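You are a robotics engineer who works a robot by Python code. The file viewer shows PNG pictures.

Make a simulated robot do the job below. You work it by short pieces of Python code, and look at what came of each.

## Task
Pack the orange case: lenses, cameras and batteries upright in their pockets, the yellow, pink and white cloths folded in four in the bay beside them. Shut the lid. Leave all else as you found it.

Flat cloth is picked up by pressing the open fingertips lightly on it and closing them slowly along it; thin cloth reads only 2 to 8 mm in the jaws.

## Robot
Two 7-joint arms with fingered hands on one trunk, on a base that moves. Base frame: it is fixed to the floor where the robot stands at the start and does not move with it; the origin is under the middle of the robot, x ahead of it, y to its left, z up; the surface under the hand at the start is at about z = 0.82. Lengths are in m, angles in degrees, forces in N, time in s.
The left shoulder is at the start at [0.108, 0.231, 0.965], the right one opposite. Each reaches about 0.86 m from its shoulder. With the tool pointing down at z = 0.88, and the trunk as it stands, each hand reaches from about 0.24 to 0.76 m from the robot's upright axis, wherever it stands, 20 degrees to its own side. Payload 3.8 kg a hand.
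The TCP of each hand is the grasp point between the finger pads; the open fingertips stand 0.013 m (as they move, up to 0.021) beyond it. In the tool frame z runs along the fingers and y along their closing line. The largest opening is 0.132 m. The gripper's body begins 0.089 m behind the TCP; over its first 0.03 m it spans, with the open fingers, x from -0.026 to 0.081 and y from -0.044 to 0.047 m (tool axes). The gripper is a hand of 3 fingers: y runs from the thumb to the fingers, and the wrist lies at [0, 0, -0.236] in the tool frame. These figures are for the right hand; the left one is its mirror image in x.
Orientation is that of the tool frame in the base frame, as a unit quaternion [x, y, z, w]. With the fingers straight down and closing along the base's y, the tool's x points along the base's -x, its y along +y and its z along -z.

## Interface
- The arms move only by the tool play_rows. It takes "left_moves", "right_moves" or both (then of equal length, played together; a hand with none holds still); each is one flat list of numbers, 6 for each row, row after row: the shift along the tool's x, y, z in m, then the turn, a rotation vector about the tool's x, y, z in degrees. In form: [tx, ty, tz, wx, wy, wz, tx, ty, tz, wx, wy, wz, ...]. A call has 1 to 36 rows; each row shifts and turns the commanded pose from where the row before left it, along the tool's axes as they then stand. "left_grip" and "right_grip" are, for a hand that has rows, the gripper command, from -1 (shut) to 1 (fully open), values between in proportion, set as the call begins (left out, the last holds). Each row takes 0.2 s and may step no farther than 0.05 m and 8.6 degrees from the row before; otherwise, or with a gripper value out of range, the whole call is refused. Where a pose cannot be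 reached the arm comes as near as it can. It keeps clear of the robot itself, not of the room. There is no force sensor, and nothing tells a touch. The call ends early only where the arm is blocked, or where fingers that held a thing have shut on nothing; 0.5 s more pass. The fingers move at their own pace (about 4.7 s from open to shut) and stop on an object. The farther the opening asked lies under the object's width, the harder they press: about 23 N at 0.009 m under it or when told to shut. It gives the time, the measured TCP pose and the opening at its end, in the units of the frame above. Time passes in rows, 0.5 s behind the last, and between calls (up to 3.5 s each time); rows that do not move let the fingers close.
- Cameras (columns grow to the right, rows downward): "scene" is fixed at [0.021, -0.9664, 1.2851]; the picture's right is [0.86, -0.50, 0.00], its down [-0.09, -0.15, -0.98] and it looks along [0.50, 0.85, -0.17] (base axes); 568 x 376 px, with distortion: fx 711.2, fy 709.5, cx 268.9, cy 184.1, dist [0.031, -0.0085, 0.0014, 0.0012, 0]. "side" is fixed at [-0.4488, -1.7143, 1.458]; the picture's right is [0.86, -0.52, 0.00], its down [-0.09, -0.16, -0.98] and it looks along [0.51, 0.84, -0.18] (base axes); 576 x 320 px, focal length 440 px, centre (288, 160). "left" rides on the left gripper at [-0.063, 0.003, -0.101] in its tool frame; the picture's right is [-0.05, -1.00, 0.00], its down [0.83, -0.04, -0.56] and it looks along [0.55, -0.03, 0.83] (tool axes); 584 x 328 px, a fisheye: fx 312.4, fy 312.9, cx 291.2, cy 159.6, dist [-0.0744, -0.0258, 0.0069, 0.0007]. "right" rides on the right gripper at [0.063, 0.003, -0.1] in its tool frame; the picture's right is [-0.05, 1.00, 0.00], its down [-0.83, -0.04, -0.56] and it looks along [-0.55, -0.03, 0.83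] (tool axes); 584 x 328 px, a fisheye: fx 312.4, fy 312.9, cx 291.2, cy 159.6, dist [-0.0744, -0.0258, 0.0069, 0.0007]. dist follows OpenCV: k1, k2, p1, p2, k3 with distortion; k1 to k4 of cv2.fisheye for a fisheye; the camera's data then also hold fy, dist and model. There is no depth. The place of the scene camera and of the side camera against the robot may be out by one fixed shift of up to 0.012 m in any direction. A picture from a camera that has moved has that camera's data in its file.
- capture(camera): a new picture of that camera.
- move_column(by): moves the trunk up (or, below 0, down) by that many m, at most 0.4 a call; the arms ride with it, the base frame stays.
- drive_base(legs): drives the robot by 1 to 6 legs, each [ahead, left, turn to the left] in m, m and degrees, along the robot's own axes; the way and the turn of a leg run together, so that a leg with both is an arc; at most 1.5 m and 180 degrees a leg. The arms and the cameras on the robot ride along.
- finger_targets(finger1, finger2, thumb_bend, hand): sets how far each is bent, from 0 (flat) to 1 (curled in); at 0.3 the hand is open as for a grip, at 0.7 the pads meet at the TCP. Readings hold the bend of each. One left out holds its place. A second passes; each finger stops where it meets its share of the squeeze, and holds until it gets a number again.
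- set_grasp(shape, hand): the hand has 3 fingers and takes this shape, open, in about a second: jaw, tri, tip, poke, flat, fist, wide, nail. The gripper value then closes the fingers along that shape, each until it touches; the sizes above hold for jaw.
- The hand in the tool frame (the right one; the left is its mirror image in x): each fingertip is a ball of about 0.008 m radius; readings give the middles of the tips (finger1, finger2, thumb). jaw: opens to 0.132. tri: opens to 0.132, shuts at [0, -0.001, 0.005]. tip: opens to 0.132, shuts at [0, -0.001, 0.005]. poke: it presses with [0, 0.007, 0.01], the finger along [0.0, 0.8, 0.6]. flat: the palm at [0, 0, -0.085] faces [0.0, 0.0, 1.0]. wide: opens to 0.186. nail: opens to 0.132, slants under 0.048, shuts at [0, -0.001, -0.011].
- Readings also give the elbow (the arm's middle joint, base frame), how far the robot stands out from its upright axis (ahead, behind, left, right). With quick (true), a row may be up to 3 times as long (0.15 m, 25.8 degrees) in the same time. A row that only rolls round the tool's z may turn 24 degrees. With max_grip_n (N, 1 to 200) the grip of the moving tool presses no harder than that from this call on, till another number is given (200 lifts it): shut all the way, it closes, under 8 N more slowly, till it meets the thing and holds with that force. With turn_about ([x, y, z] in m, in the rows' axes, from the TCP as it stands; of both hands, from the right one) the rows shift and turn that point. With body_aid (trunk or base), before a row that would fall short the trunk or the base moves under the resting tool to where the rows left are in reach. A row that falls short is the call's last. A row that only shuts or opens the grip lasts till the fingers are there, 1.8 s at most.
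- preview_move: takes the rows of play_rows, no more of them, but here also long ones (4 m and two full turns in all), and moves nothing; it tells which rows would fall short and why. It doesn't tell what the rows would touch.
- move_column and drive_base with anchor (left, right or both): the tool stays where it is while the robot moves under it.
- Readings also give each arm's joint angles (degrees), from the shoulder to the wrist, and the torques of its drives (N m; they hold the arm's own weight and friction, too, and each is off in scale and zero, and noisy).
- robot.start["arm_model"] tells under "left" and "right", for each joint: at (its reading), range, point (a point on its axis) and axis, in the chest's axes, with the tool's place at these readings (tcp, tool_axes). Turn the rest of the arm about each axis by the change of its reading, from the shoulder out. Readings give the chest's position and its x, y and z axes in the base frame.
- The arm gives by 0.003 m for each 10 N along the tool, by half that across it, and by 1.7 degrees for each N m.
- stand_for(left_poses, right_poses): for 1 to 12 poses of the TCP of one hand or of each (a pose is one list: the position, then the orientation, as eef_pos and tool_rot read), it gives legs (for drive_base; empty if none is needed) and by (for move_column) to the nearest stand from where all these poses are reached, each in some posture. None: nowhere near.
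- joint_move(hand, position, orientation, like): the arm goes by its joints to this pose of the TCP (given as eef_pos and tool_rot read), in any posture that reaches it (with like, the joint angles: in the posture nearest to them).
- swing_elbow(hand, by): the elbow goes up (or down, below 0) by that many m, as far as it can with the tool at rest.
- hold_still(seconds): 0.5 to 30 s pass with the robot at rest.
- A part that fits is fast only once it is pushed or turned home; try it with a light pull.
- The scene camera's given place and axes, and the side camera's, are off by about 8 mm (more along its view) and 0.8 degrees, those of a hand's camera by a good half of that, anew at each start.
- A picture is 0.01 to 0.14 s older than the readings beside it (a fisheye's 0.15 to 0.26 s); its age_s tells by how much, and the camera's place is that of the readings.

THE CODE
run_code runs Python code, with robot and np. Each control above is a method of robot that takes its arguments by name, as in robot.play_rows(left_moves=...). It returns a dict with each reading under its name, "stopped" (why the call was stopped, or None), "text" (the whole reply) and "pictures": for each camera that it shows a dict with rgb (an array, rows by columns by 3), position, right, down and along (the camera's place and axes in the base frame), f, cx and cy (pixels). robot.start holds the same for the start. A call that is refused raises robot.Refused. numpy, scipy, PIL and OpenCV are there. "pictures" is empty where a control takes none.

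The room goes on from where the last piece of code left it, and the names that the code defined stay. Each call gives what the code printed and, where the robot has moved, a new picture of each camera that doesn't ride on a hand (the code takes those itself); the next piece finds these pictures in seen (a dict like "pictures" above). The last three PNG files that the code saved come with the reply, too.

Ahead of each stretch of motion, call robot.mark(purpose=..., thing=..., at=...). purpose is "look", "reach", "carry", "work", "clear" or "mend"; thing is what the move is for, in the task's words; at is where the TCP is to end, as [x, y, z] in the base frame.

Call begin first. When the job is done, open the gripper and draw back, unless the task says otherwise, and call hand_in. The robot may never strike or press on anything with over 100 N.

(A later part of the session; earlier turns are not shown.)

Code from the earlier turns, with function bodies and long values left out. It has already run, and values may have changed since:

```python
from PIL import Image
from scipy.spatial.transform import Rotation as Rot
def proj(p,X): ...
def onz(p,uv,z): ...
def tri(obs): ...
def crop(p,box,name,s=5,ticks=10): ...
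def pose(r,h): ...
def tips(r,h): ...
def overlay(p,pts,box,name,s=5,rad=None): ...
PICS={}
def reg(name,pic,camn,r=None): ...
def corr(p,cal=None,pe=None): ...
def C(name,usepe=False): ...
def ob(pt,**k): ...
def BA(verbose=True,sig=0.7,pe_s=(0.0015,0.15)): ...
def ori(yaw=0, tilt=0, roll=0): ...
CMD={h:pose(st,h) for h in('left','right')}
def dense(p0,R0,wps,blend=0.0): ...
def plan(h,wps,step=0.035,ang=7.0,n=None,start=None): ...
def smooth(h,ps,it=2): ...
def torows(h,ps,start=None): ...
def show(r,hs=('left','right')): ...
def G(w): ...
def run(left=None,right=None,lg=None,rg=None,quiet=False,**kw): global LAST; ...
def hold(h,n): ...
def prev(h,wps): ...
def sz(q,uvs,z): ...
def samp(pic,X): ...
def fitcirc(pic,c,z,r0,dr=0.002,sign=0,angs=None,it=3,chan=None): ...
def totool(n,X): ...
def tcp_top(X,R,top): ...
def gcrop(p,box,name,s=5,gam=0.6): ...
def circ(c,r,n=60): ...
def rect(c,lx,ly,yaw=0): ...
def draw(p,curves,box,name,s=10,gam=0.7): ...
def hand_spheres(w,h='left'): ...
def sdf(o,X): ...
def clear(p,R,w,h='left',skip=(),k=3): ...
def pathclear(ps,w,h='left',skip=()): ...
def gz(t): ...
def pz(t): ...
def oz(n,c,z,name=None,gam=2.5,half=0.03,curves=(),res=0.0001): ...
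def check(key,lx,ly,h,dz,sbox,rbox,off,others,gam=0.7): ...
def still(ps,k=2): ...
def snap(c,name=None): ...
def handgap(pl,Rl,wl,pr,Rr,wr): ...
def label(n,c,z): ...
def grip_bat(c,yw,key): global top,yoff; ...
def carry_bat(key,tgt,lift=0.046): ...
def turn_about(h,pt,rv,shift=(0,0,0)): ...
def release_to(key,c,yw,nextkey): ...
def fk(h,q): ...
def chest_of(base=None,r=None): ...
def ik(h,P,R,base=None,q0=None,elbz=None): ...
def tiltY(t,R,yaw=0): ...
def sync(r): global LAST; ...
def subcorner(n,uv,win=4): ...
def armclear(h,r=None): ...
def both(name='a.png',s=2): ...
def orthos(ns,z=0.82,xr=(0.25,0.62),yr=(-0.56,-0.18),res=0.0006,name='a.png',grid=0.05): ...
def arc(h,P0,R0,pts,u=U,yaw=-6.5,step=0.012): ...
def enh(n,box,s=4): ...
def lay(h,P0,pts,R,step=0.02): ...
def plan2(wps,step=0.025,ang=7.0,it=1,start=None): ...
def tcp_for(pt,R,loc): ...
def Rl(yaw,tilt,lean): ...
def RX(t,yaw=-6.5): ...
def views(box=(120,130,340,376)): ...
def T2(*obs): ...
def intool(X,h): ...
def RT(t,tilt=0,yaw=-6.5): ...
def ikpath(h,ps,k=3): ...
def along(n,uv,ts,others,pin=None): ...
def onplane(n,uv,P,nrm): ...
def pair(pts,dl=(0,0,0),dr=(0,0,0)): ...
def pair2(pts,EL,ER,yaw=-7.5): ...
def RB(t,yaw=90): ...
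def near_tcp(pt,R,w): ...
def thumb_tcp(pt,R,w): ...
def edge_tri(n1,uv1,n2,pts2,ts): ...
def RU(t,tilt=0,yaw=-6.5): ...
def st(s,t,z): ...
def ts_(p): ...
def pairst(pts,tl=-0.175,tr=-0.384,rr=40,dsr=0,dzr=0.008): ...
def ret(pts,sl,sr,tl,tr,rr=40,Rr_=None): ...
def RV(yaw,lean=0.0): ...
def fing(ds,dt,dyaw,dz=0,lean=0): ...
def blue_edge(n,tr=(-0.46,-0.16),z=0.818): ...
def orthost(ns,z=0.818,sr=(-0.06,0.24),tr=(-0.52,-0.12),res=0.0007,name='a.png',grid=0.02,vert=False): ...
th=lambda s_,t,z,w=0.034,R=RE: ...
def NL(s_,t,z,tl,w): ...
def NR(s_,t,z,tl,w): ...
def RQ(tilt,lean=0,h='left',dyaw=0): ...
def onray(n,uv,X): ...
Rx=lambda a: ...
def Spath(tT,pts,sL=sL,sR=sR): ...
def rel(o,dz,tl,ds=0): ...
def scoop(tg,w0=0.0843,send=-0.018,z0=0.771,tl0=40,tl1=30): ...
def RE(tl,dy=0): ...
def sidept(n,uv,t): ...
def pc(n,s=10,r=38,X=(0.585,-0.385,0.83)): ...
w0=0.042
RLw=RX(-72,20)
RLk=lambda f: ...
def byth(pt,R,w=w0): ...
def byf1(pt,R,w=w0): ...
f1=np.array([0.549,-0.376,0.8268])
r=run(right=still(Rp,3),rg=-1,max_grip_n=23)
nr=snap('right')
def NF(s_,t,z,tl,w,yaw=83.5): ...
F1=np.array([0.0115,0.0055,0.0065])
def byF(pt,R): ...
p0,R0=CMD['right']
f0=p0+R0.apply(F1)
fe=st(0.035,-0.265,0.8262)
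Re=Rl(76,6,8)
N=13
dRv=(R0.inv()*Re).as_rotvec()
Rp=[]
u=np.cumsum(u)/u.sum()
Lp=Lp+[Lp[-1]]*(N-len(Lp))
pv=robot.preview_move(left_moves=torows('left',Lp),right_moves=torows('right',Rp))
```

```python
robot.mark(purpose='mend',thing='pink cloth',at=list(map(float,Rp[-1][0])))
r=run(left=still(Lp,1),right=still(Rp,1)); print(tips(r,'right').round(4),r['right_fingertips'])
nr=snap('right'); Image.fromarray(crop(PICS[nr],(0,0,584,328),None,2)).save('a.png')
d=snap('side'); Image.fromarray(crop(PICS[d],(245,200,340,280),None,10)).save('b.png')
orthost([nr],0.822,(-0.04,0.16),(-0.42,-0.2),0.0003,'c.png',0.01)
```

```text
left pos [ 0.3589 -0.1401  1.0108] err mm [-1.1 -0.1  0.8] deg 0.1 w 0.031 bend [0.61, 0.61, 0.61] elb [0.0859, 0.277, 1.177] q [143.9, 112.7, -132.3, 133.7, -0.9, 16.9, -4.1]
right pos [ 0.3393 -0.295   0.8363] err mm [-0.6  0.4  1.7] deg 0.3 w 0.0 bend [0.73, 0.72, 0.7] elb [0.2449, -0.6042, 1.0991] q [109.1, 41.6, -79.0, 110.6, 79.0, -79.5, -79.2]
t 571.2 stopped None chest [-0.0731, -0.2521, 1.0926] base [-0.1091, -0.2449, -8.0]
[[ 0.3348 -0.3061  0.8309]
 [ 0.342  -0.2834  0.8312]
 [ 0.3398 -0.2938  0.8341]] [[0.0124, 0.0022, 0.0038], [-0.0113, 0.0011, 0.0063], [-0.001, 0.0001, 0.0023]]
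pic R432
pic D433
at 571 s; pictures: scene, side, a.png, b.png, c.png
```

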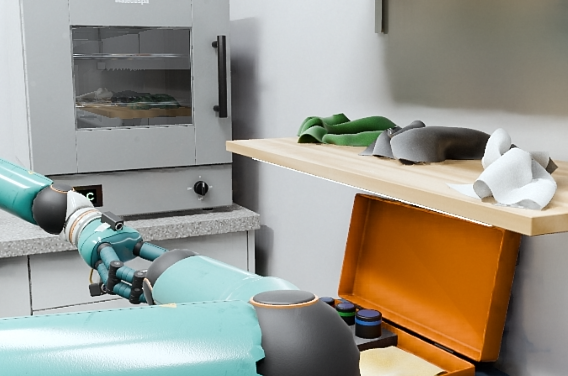

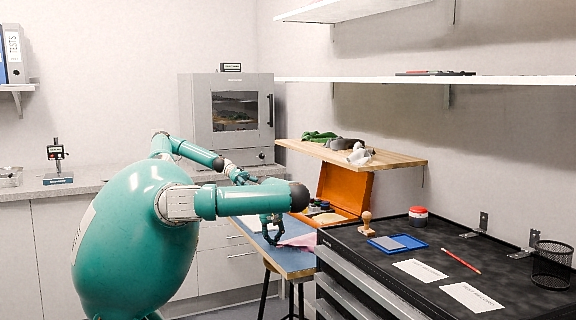

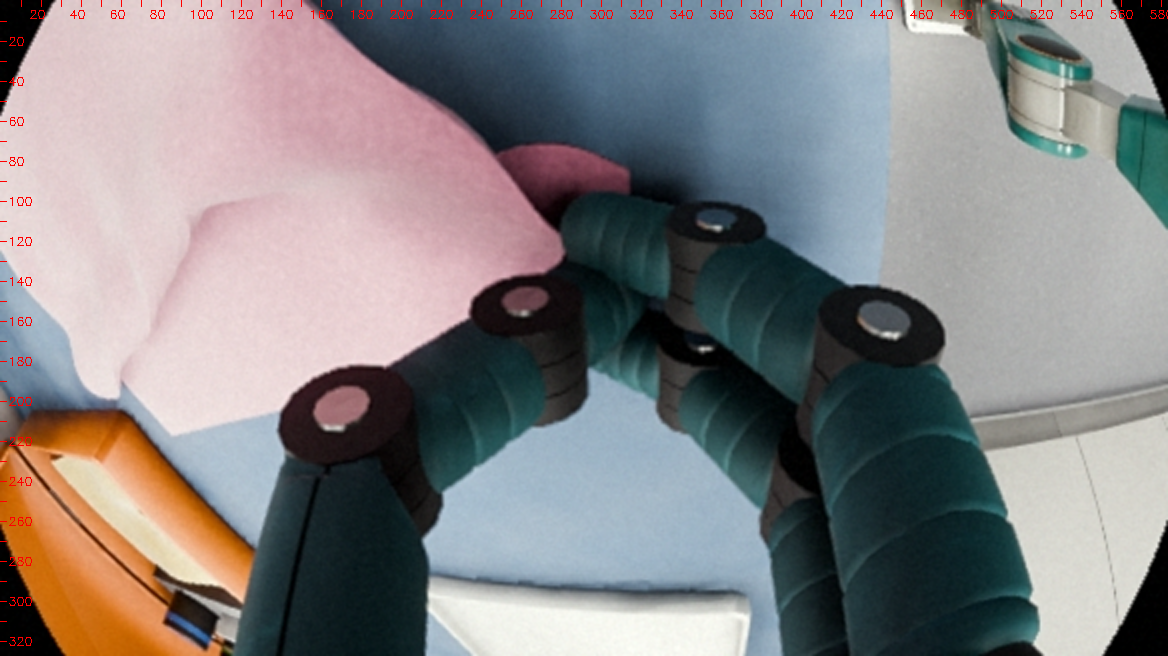

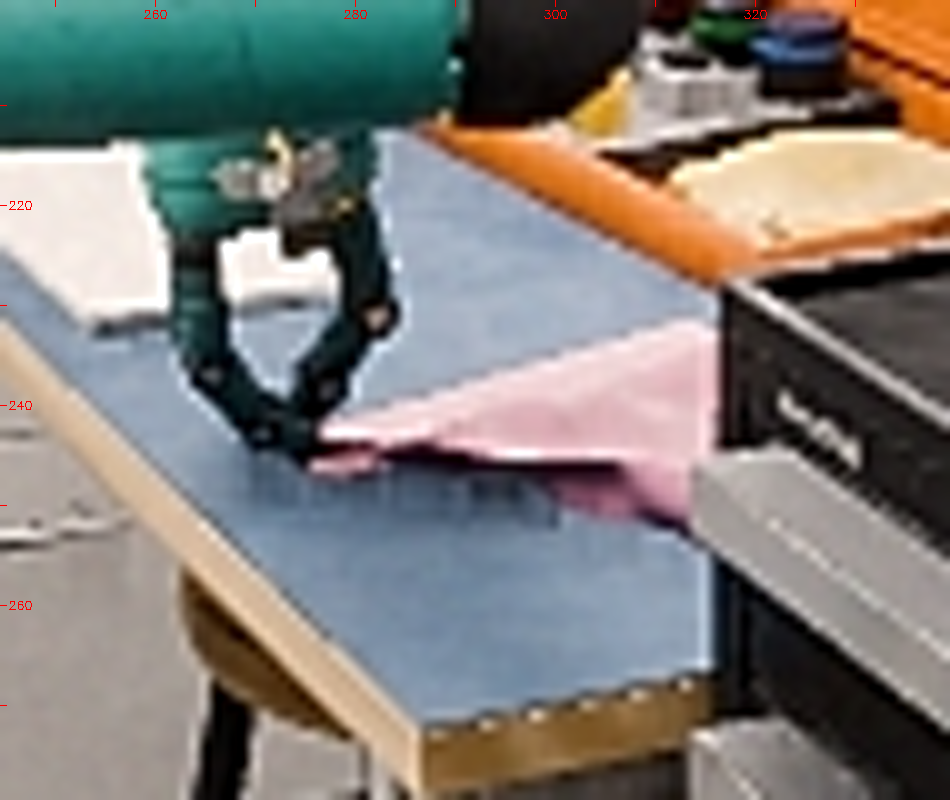

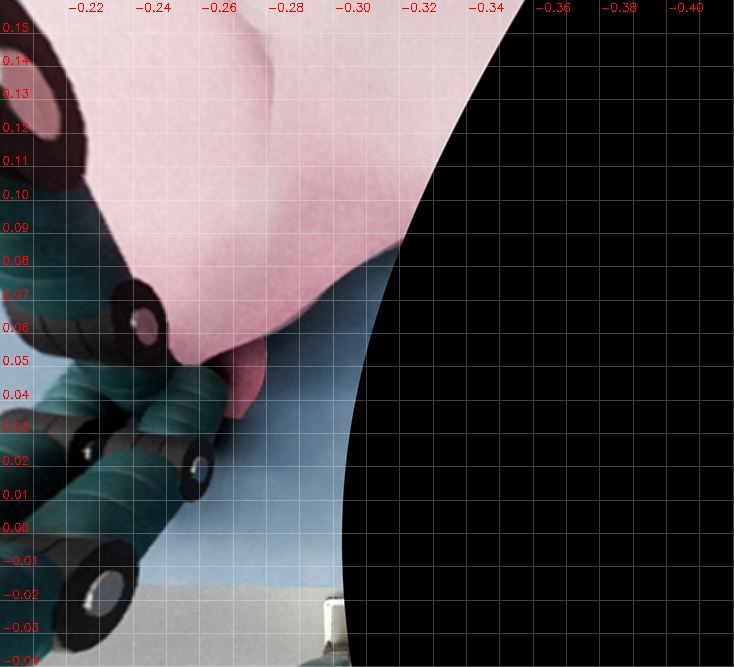

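```python
p0,R0=CMD['right']
Rp=plan('right',[(p0+[0,0,0.012],R0,0.006),(p0+[-0.004,0,0.05],Rl(78,4,12),0.014)])
r=run(right=still(Rp,1)); print(r['right_fingertips'])
nr=snap('right'); Image.fromarray(crop(PICS[nr],(0,0,584,328),None,2)).save('a.png')
d=snap('side'); Image.fromarray(crop(PICS[d],(245,200,340,280),None,10)).save('b.png')
```

```text
right pos [ 0.3353 -0.2947  0.8859] err mm [-0.6  0.7  1.3] deg 0.3 w 0.0 bend [0.73, 0.72, 0.7] elb [0.246, -0.5971, 1.1311] q [114.7, 41.8, -76.7, 113.3, 81.6, -85.1, -78.0]
t 572.9 stopped None chest [-0.0731, -0.252, 1.0926] base [-0.1091, -0.2449, -8.0]
[[0.0122, 0.0018, 0.0036], [-0.0115, 0.0021, 0.0052], [-0.0002, -0.0009, 0.0016]]
pic R434
pic D435
at 573 s; pictures: scene, side, a.png, b.png
```

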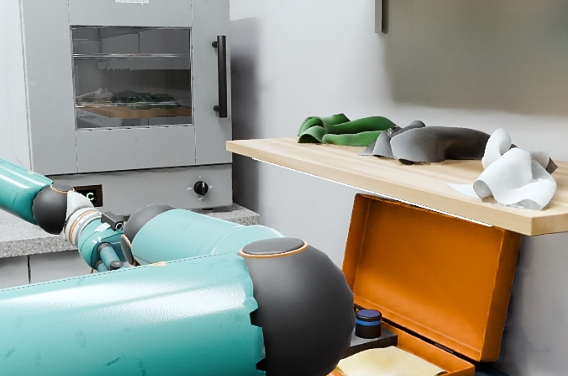

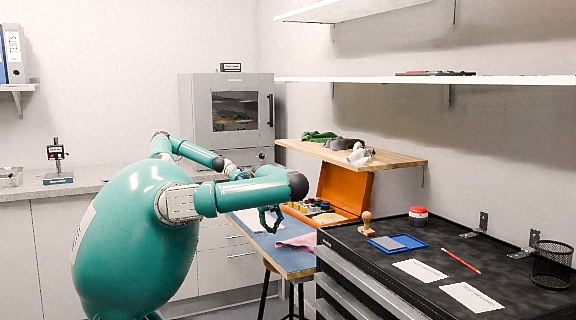

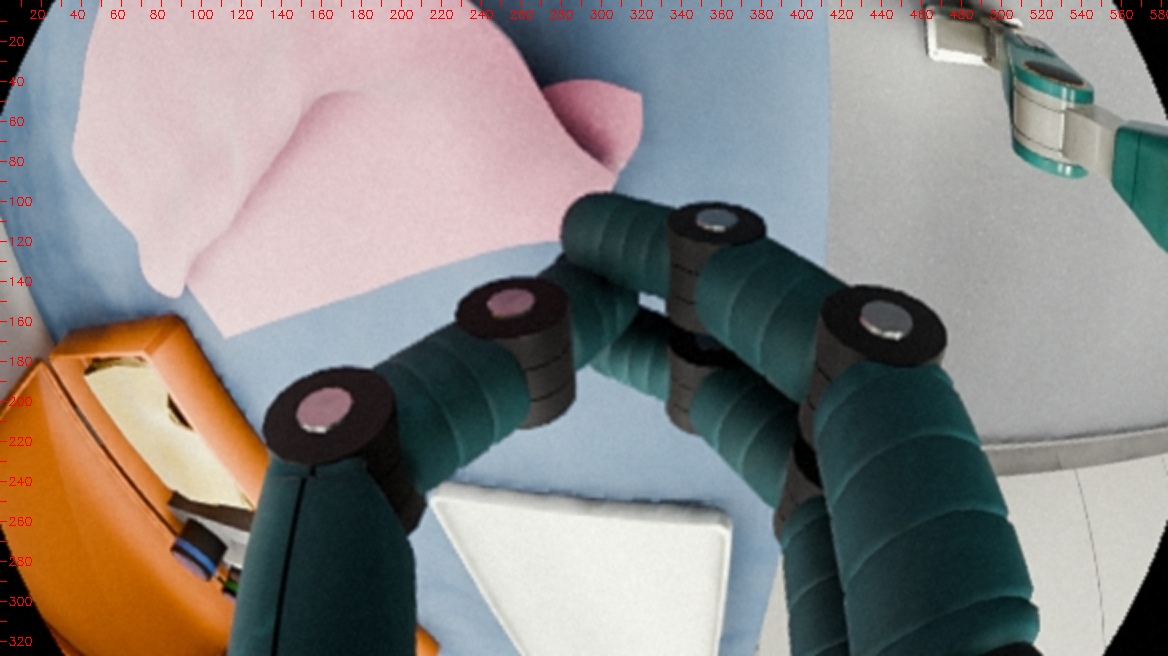

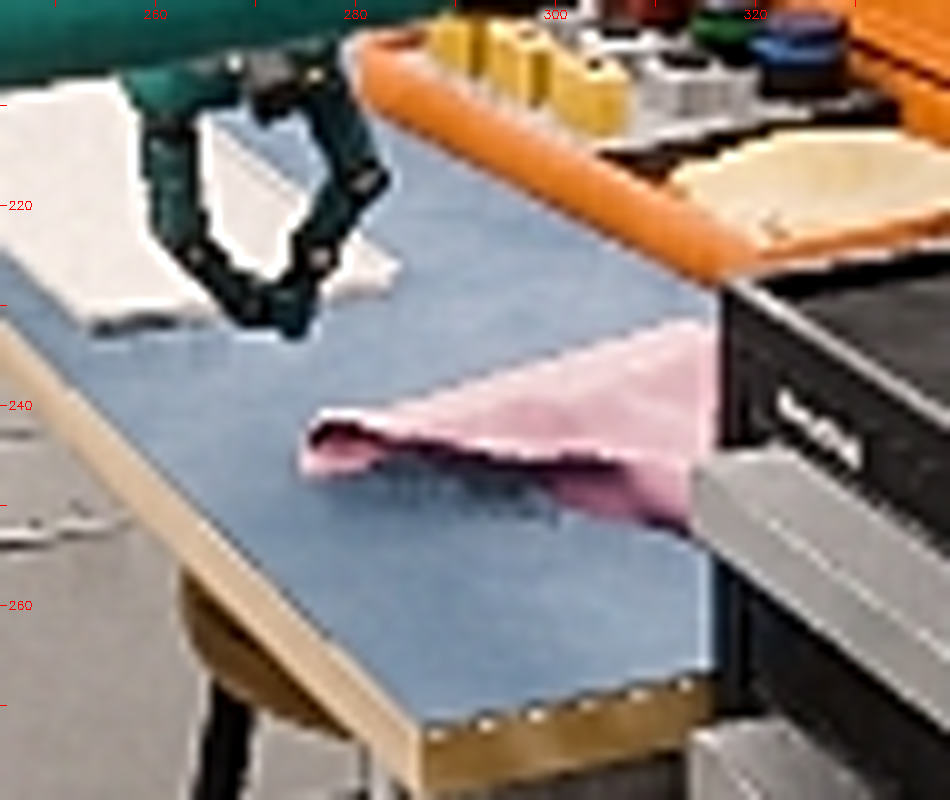

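```python
X=T2(('R432',(314,85)),('R434',(321,47))); print(ts_(X))
X=T2(('R434',(321,47)),('D435',(274.7,246.3))); print(ts_(X))
X=T2(('R434',(307,87)),('D435',(275.3,242))); print(ts_(X))
X=T2(('R434',(285,65)),('D435',(279,241.5))); print(ts_(X))
X=T2(('R432',(85,217)),('R434',(112,168))); print(ts_(X))
print(ts_(onz(C('R434'),[(112,168)],0.821)[0]),ts_(onz(C('R434'),[(280,120)],0.825)[0]))
Image.fromarray(enh('R434',(200,0,350,140),8)).save('a.png')
Image.fromarray(enh('D435',(268,228,320,258),22)).save('b.png')
```

```text
[ 0.3314 -0.3132  0.8255] [0.0006, 0.0006]
[ 0.0345 -0.2736  0.8255]
[ 0.3346 -0.3124  0.82  ] [0.0016, 0.0016]
[ 0.0376 -0.2725  0.82  ]
[ 0.3463 -0.2948  0.8292] [0.0025, 0.0025]
[ 0.0472 -0.2537  0.8292]
[ 0.353  -0.3111  0.8349] [0.003, 0.003]
[ 0.0557 -0.2692  0.8349]
[ 0.5466 -0.2534  0.8245] [0.0001, 0.0001]
[ 0.2416 -0.1899  0.8245]
[ 0.2469 -0.187   0.821 ] [ 0.0649 -0.2305  0.825 ]
at 573 s; pictures: a.png, b.png
```

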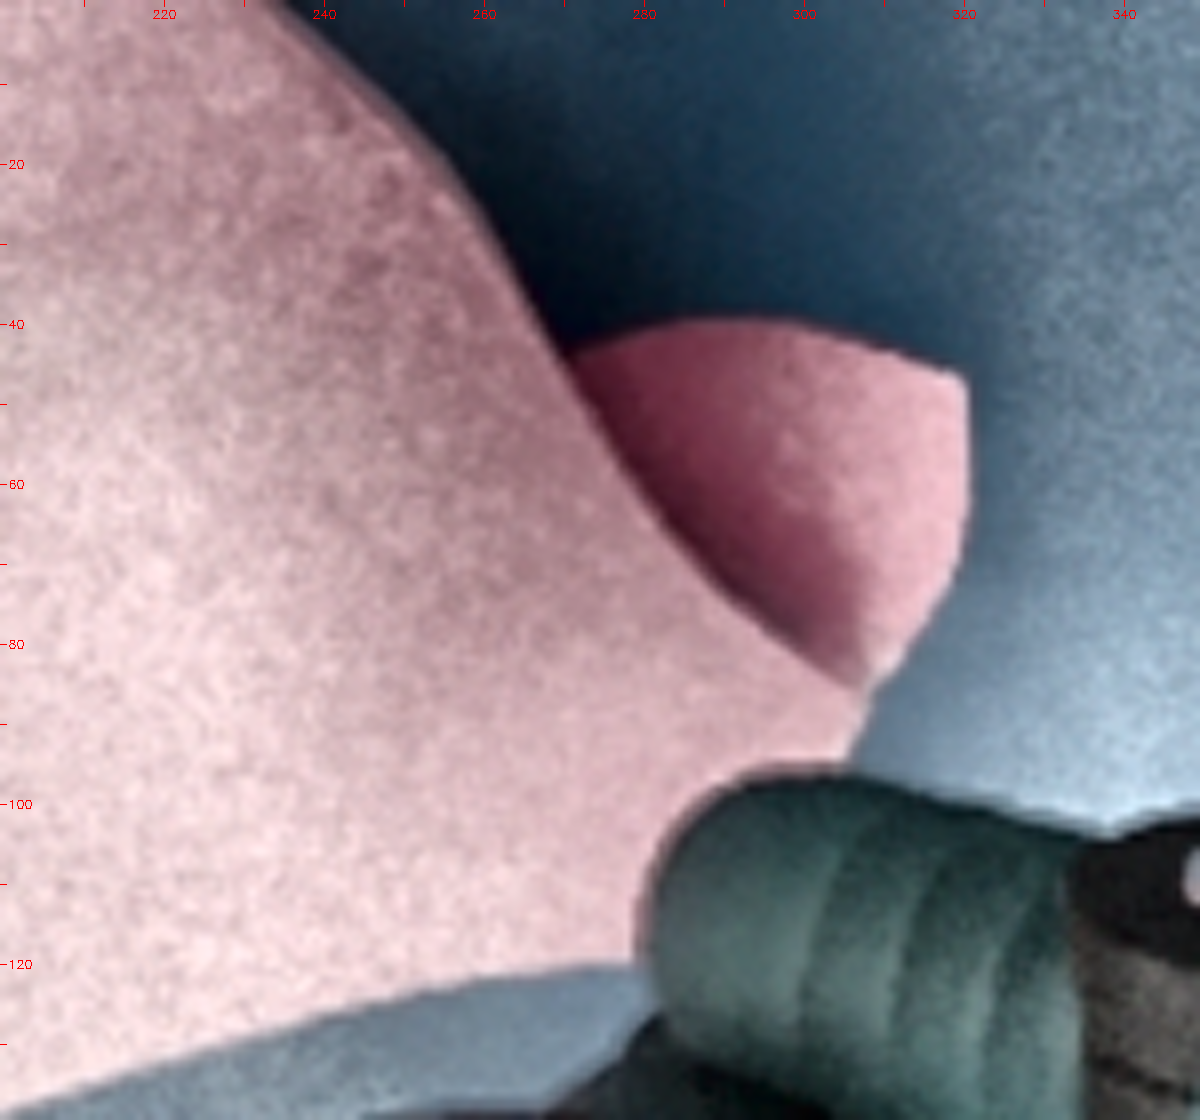

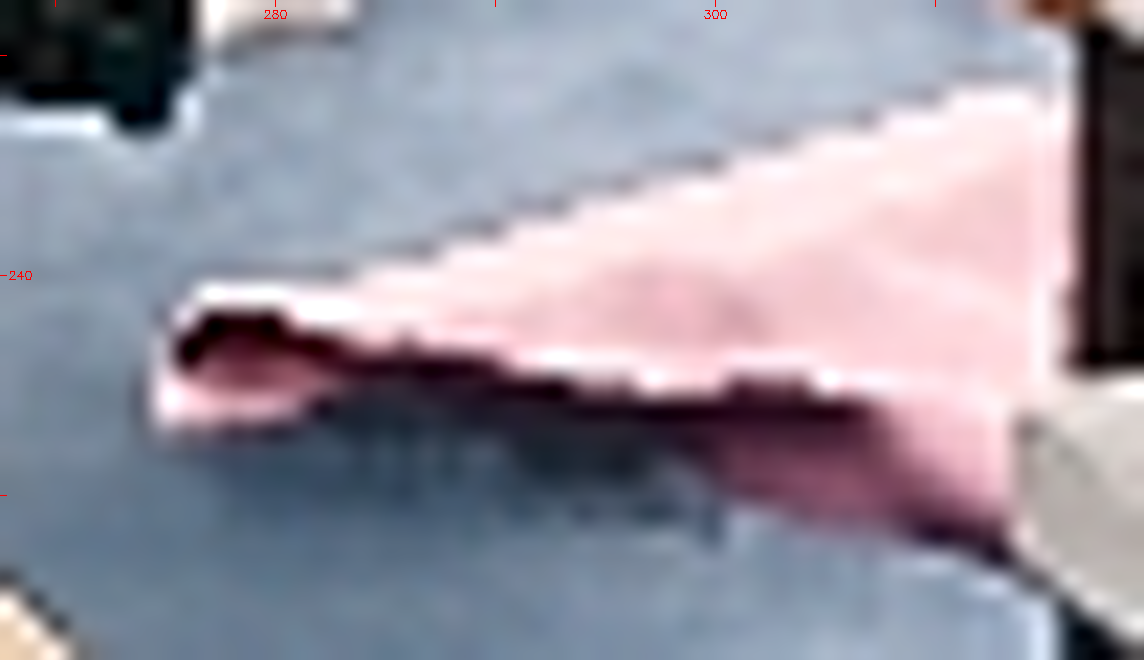

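```python
w1=0.046; Rk=Rl(80,0,1.5)
fpt=st(0.020,-0.254,0.8275)
pk=tcp_for(fpt,Rk,[0,w1/2+0.008,0.005]); print(pk,ts_(pk+Rk.apply([0,-w1/2-0.008,0.004])))
Rp=plan('right',[(pk+[0,0,0.03],Rl(80,1,5),0.006)],n=6)
Rp+=plan('right',[(pk+[0,0,0.006],Rk,0.009),(pk,Rk,0.004)],start=Rp[-1])
robot.mark(purpose='reach',thing='pink cloth',at=list(map(float,pk)))
r=run(right=Rp,rg=G(w1)); print([ts_(x).round(4) for x in tips(r,'right')])
nr=snap('right'); Image.fromarray(crop(PICS[nr],(100,0,480,260),None,3)).save('a.png')
```

```text
[ 0.3496 -0.2974  0.8333] [ 0.0818 -0.2578  0.8301]
right pos [ 0.3484 -0.2965  0.8359] err mm [-1.2  0.9  2.6] deg 0.1 w 0.0478 bend [0.56, 0.56, 0.56] elb [0.253, -0.5788, 1.1011] q [110.7, 37.2, -79.2, 99.1, 88.3, -84.5, -91.7]
t 576.1 stopped None chest [-0.0735, -0.2521, 1.0927] base [-0.1091, -0.2449, -8.0]
[array([ 0.0168, -0.2653,  0.8302]), array([ 0.0202, -0.2421,  0.8301]), array([ 0.0829, -0.2576,  0.833 ])]
pic R436
at 576 s; pictures: scene, side, a.png
```

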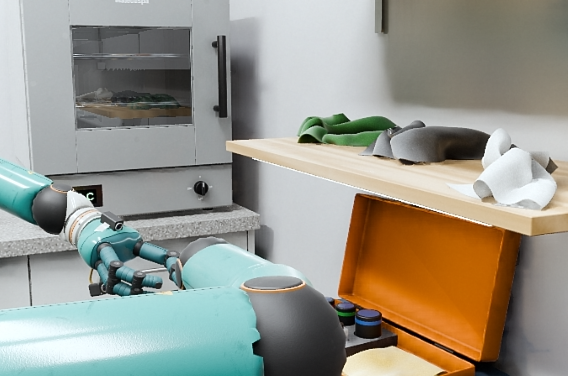

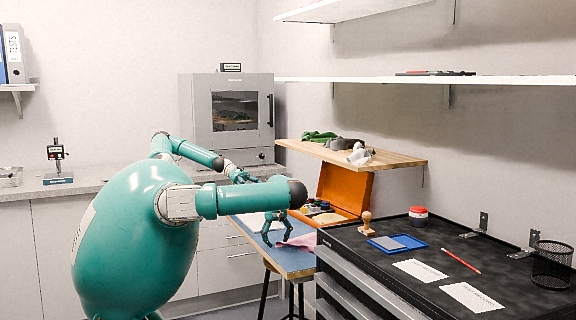

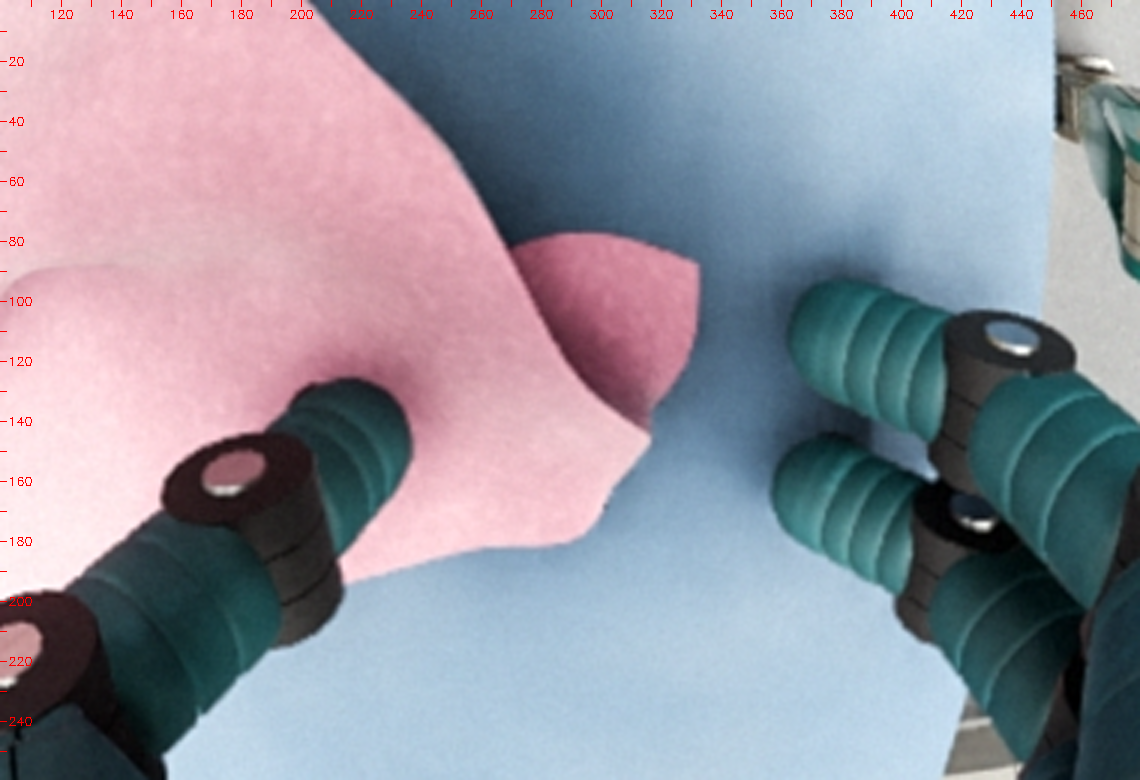

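```python
Rk2=Rl(80,0,-1.0); pk2=pk+[0.002,0.003,-0.0012]
Rp=plan('right',[(pk2,Rk2)],n=1); Rp=Rp*10
r=run(right=Rp,rg=-1,max_grip_n=23); print([ts_(x).round(4) for x in tips(r,'right')],r['right_fingertips'])
nr0=snap('right')
Rp=plan('right',[(pk2+[0.002,0,0.015],Rk2,0.008),(pk2+[0.012,-0.01,0.06],Rl(72,3,0),0.016)])
robot.mark(purpose='carry',thing='pink cloth',at=[0.43,-0.42,1.175])
r=run(right=still(Rp,1),rg=-1); print(r['right_fingertips'])
nr=snap('right'); Image.fromarray(np.vstack([crop(PICS[k],(100,0,480,240),None,3) for k in (nr0,nr)])).save('a.png')
```

```text
right pos [ 0.3513 -0.2931  0.8369] err mm [-0.3  1.3  4.8] deg 0.5 w 0.0 bend [0.71, 0.7, 0.7] elb [0.254, -0.575, 1.0991] q [110.5, 36.4, -78.6, 96.5, 90.2, -84.8, -93.8]
t 578.5 stopped None chest [-0.0736, -0.2521, 1.0927] base [-0.1092, -0.2449, -8.0]
[array([ 0.0466, -0.2634,  0.8297]), array([ 0.0468, -0.239 ,  0.8292]), array([ 0.0629, -0.2521,  0.8306])] [[0.0123, 0.0046, 0.0072], [-0.0121, 0.0059, 0.0078], [0.0, -0.011, 0.0062]]
pic R437
right pos [ 0.363  -0.3032  0.8935] err mm [-0.6  1.2  1.4] deg 0.2 w 0.0 bend [0.71, 0.71, 0.7] elb [0.248, -0.592, 1.1251] q [113.6, 40.6, -73.9, 97.5, 94.0, -87.5, -88.1]
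t 580.3 stopped None chest [-0.0731, -0.2521, 1.0927] base [-0.1091, -0.2449, -8.0]
[[0.0128, 0.0063, 0.0061], [-0.0125, 0.0048, 0.0064], [0.0, -0.0077, 0.0047]]
pic R438
at 580 s; pictures: scene, side, a.png
```

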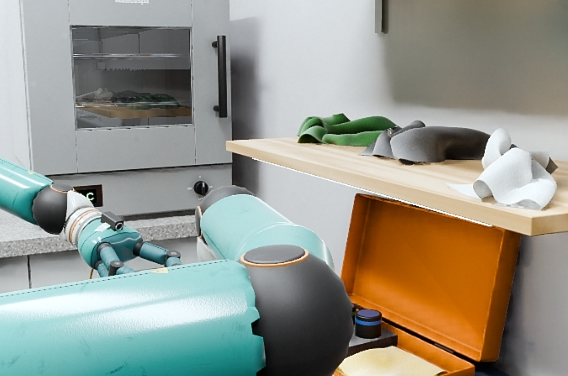

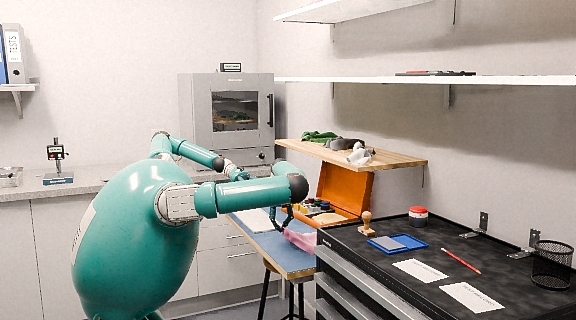

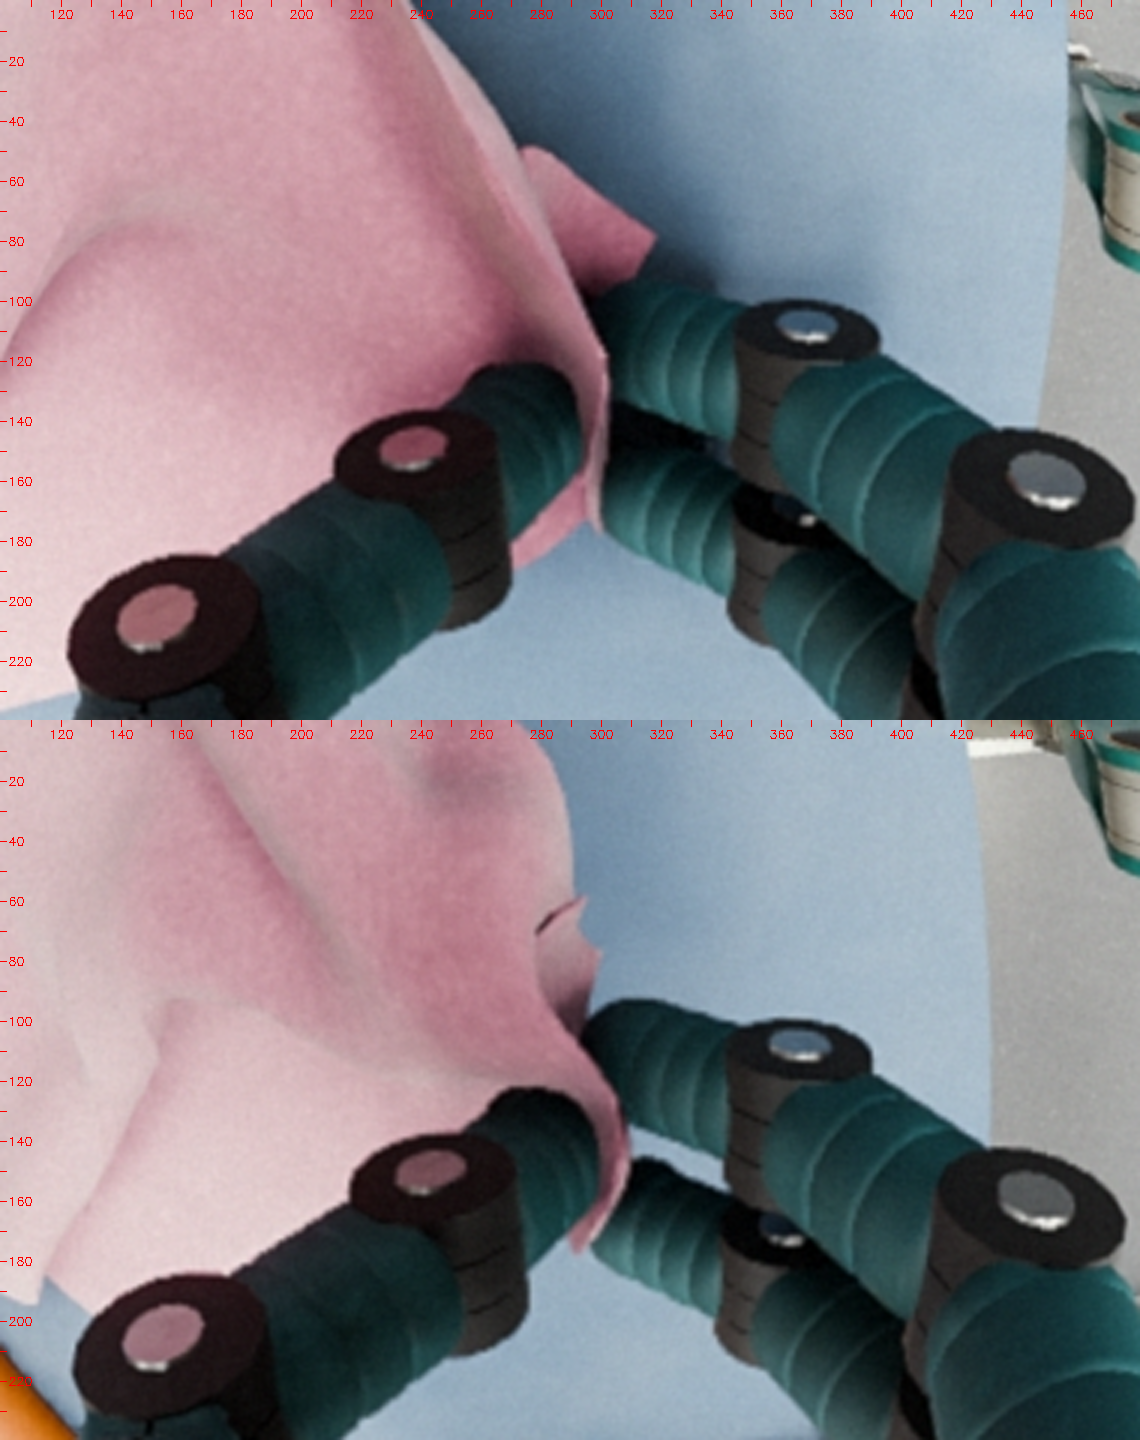

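```python
Rh=tiltY(6,ori(15),-6.5)
wps=[((0.36,-0.15,1.005),RLw,(0.39,-0.345,1.0),tiltY(5,ori(52),-6.5),0.028),((0.36,-0.17,0.995),RLw,(0.425,-0.395,1.12),tiltY(6,ori(27),-6.5),0.028),((0.36,-0.21,0.985),RLw,(0.435,-0.41,1.175),Rh,0.016)]
Lp,Rp=plan2(wps,ang=6)
print(len(Lp),pathclear(Rp,0,'right'),min(handgap(a,A,0.03,b,B,0) for (a,A),(b,B) in zip(Lp,Rp)))
pv=robot.preview_move(left_moves=torows('left',Lp),right_moves=torows('right',Rp)); print(pv['text'][:200])
if pv['text'].startswith('every row'):
    r=run(left=still(Lp,4),right=still(Rp,4),rg=-1)
    nl,nr,s=views((230,130,450,376)); d=snap('side'); Image.fromarray(enh(d,(265,140,355,250),8)).save('c.png')
```

```text
14 [('table', 82.0), ('shelf', 97.7), ('upper', 109.4), ('tray', 165.4)] 0.10227966798143913
every row is in reach
left fingertips at the last pose, as now bent (base frame): [[0.337, -0.219, 0.973], [0.339, -0.226, 0.996], [0.382, -0.205, 0.985]]
right fingertips at the last pose, as now ben
left pos [ 0.3582 -0.21    0.9855] err mm [-1.8  0.   0.5] deg 0.3 w 0.031 bend [0.61, 0.61, 0.61] elb [0.1559, 0.256, 1.1531] q [92.5, 98.4, -79.0, 137.5, 62.9, 0.6, -65.5]
right pos [ 0.4327 -0.4089  1.1756] err mm [-2.3  1.1  0.6] deg 0.6 w 0.0 bend [0.71, 0.71, 0.7] elb [0.197, -0.5771, 1.286] q [144.0, 46.2, -78.8, 62.3, 109.9, -108.5, -61.9]
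t 584.0 stopped None chest [-0.0731, -0.252, 1.0925] base [-0.1091, -0.2449, -8.0]
pic L439
pic R440
pic S441
pic D442
at 586 s; pictures: scene, side, a.png, b.png, c.png
```

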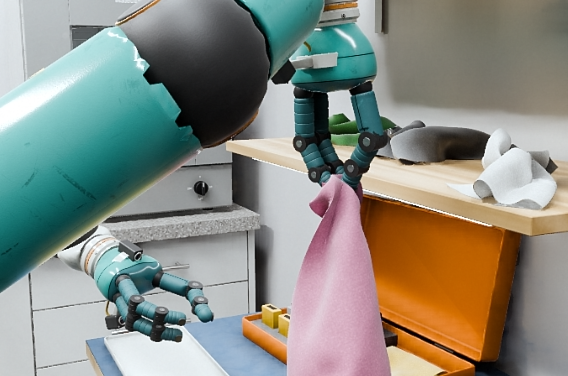

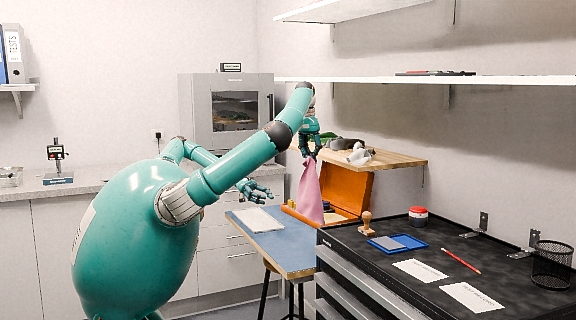

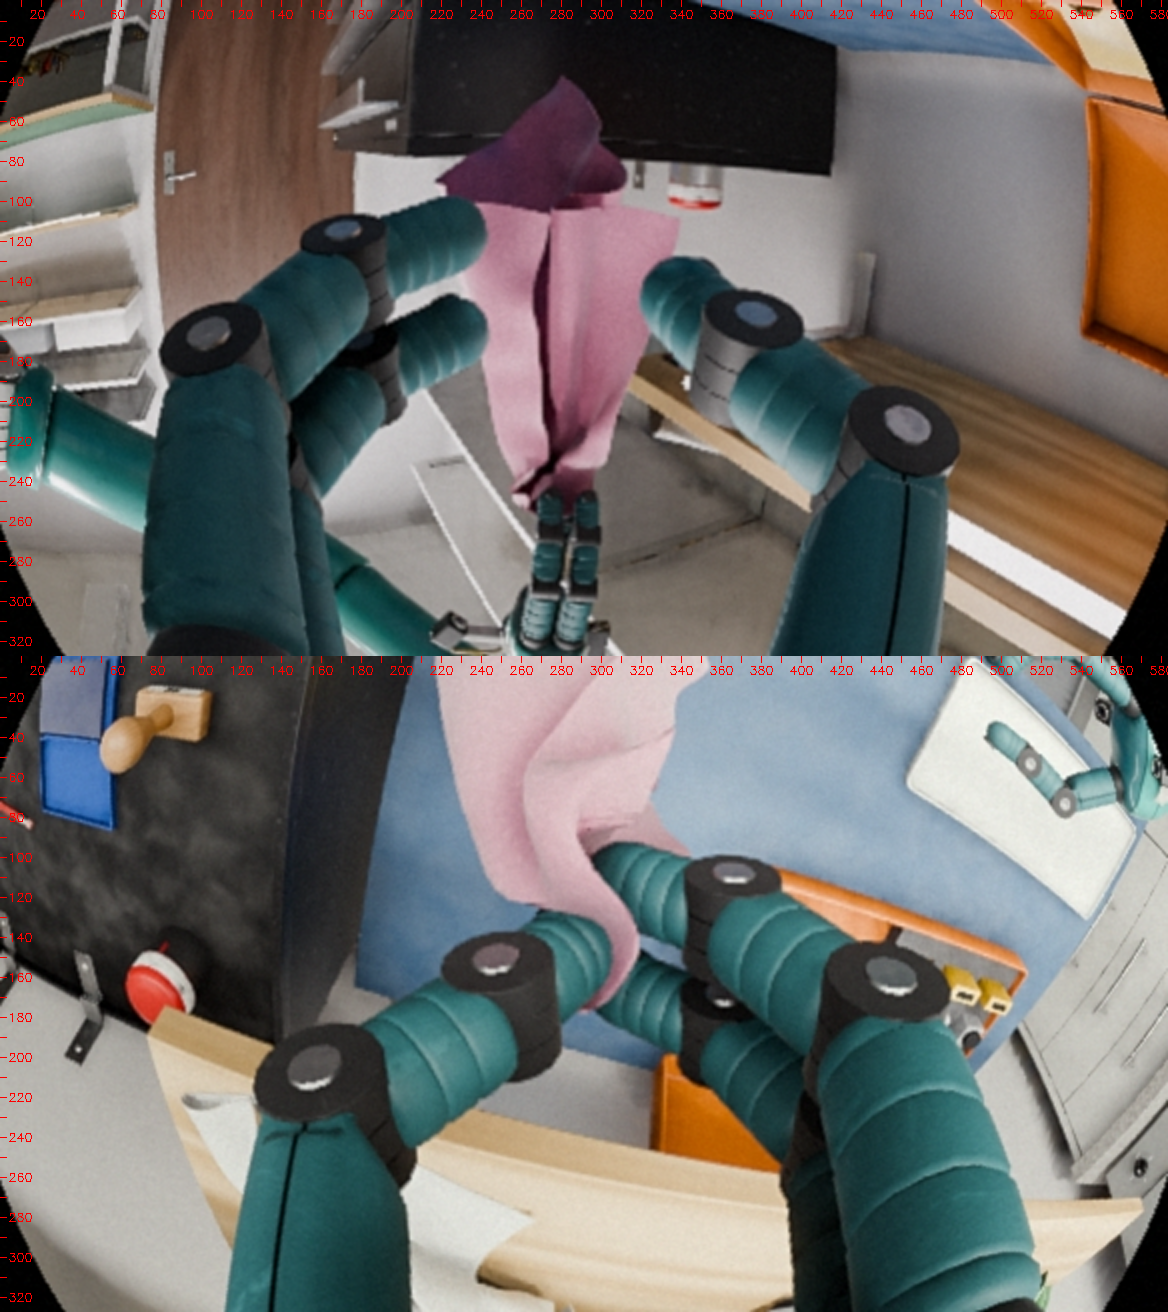

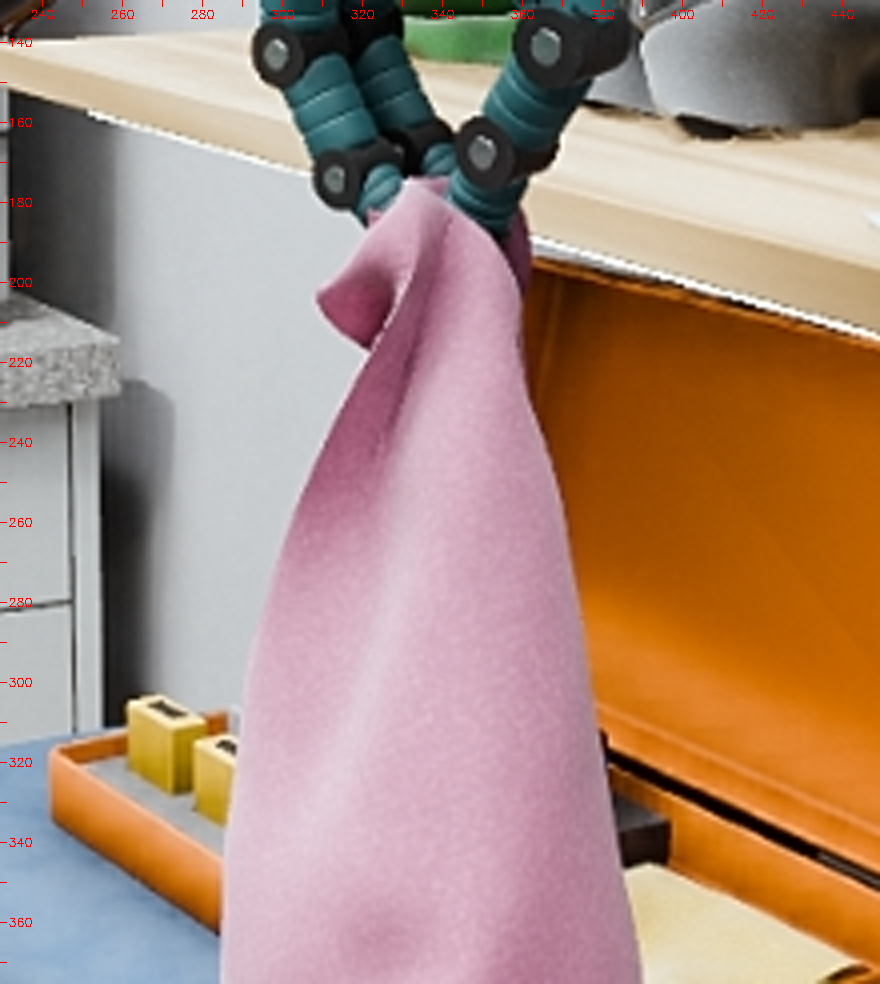

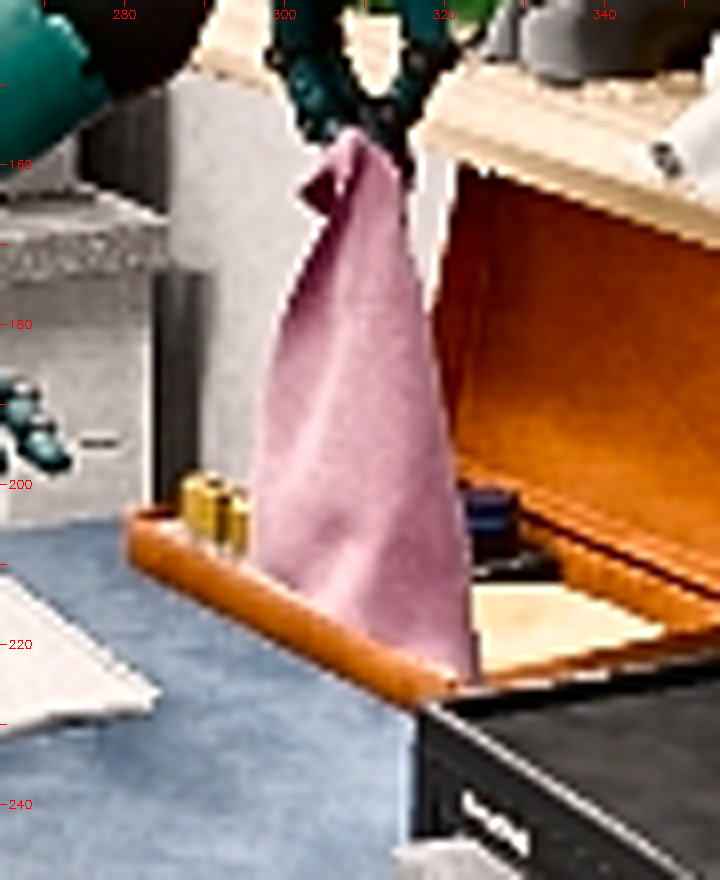

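```python
nl=snap('left'); nr=snap('right')
Image.fromarray(enh(nl,(205,25,355,265),5)).save('a.png')
Image.fromarray(enh(nr,(210,0,370,130),7)).save('b.png')
```

```text
pic L443
pic R444
at 586 s; pictures: a.png, b.png
```

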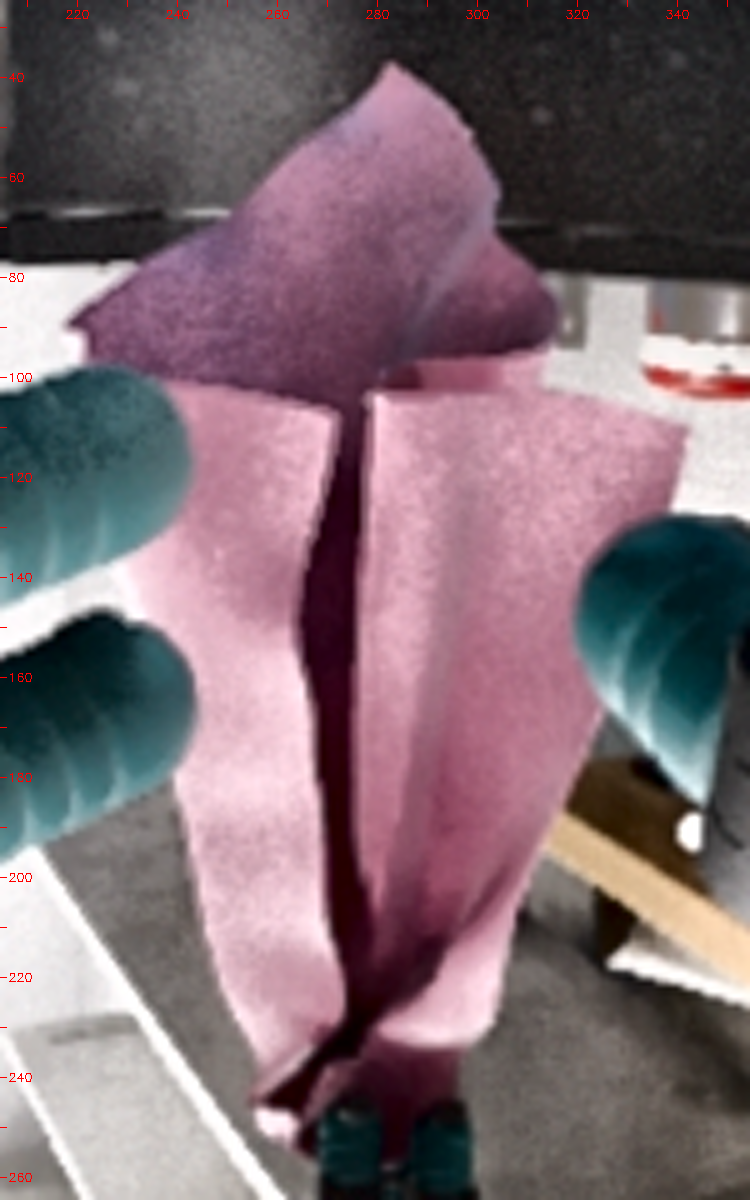

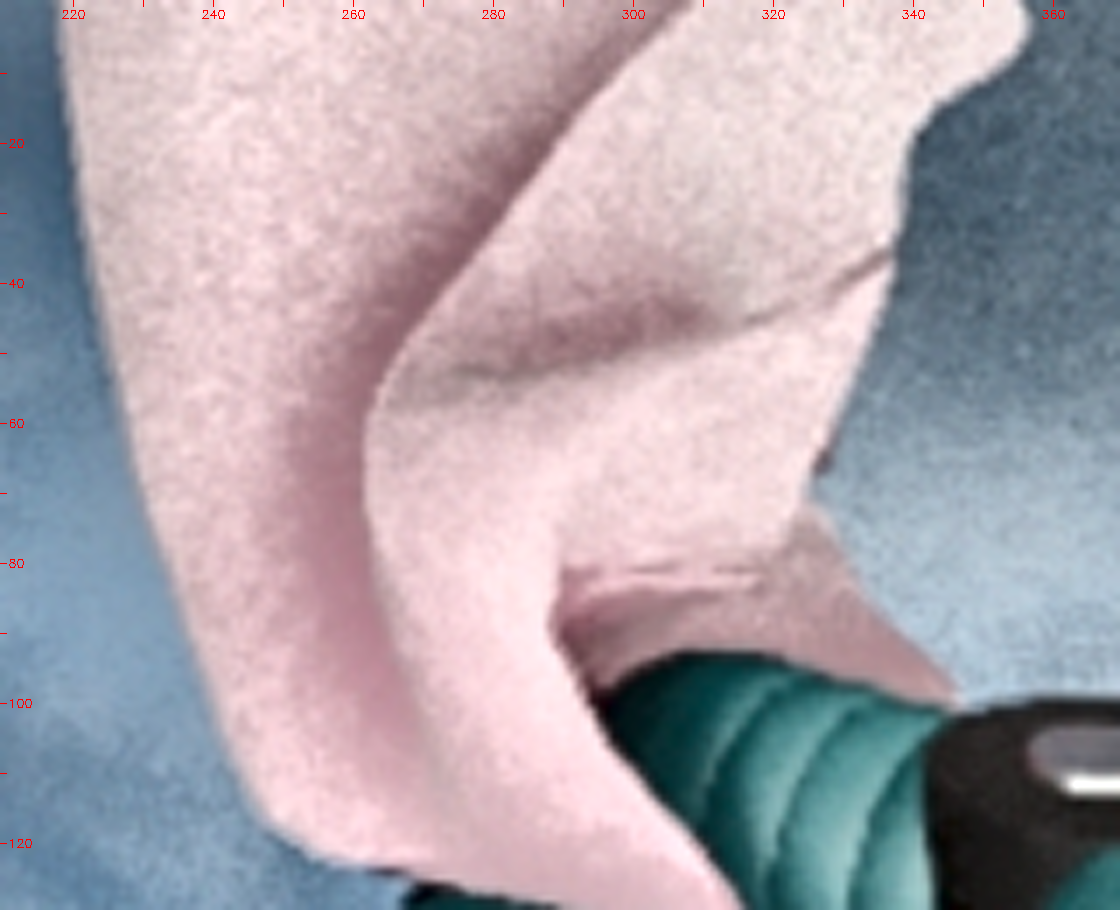

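```python
ph=CMD['right'][0]
Rh2=tiltY(6,ori(88),-6.5)
Rp=plan('right',[(ph+[-0.005,0,0],Rh2)],ang=7)
pv=robot.preview_move(right_moves=torows('right',Rp)); print(pv['text'][:200],pathclear(Rp,0,'right'))
if pv['text'].startswith('every row'):
    robot.mark(purpose='work',thing='pink cloth',at=list(map(float,Rp[-1][0])))
    r=run(right=still(Rp,5))
    nl,nr,s=views((230,130,450,376)); Image.fromarray(enh(nl,(205,25,355,265),5)).save('c.png')
```

```text
every row is in reach
right fingertips at the last pose, as now bent (base frame): [[0.423, -0.421, 1.169], [0.424, -0.397, 1.169], [0.434, -0.409, 1.173]] [('shelf', 94.6), ('upper', 109.9), ('chest', 245.2), ('stamp', 257.1)]
right pos [ 0.428  -0.4089  1.1747] err mm [-2.   1.1 -0.3] deg 0.2 w 0.0 bend [0.71, 0.7, 0.7] elb [0.1949, -0.58, 1.286] q [144.4, 46.8, -79.2, 63.3, 111.0, -108.5, -134.1]
t 589.4 stopped None chest [-0.0724, -0.2523, 1.0916] base [-0.1091, -0.2448, -8.0]
pic L445
pic R446
pic S447
at 590 s; pictures: scene, side, a.png, b.png, c.png
```

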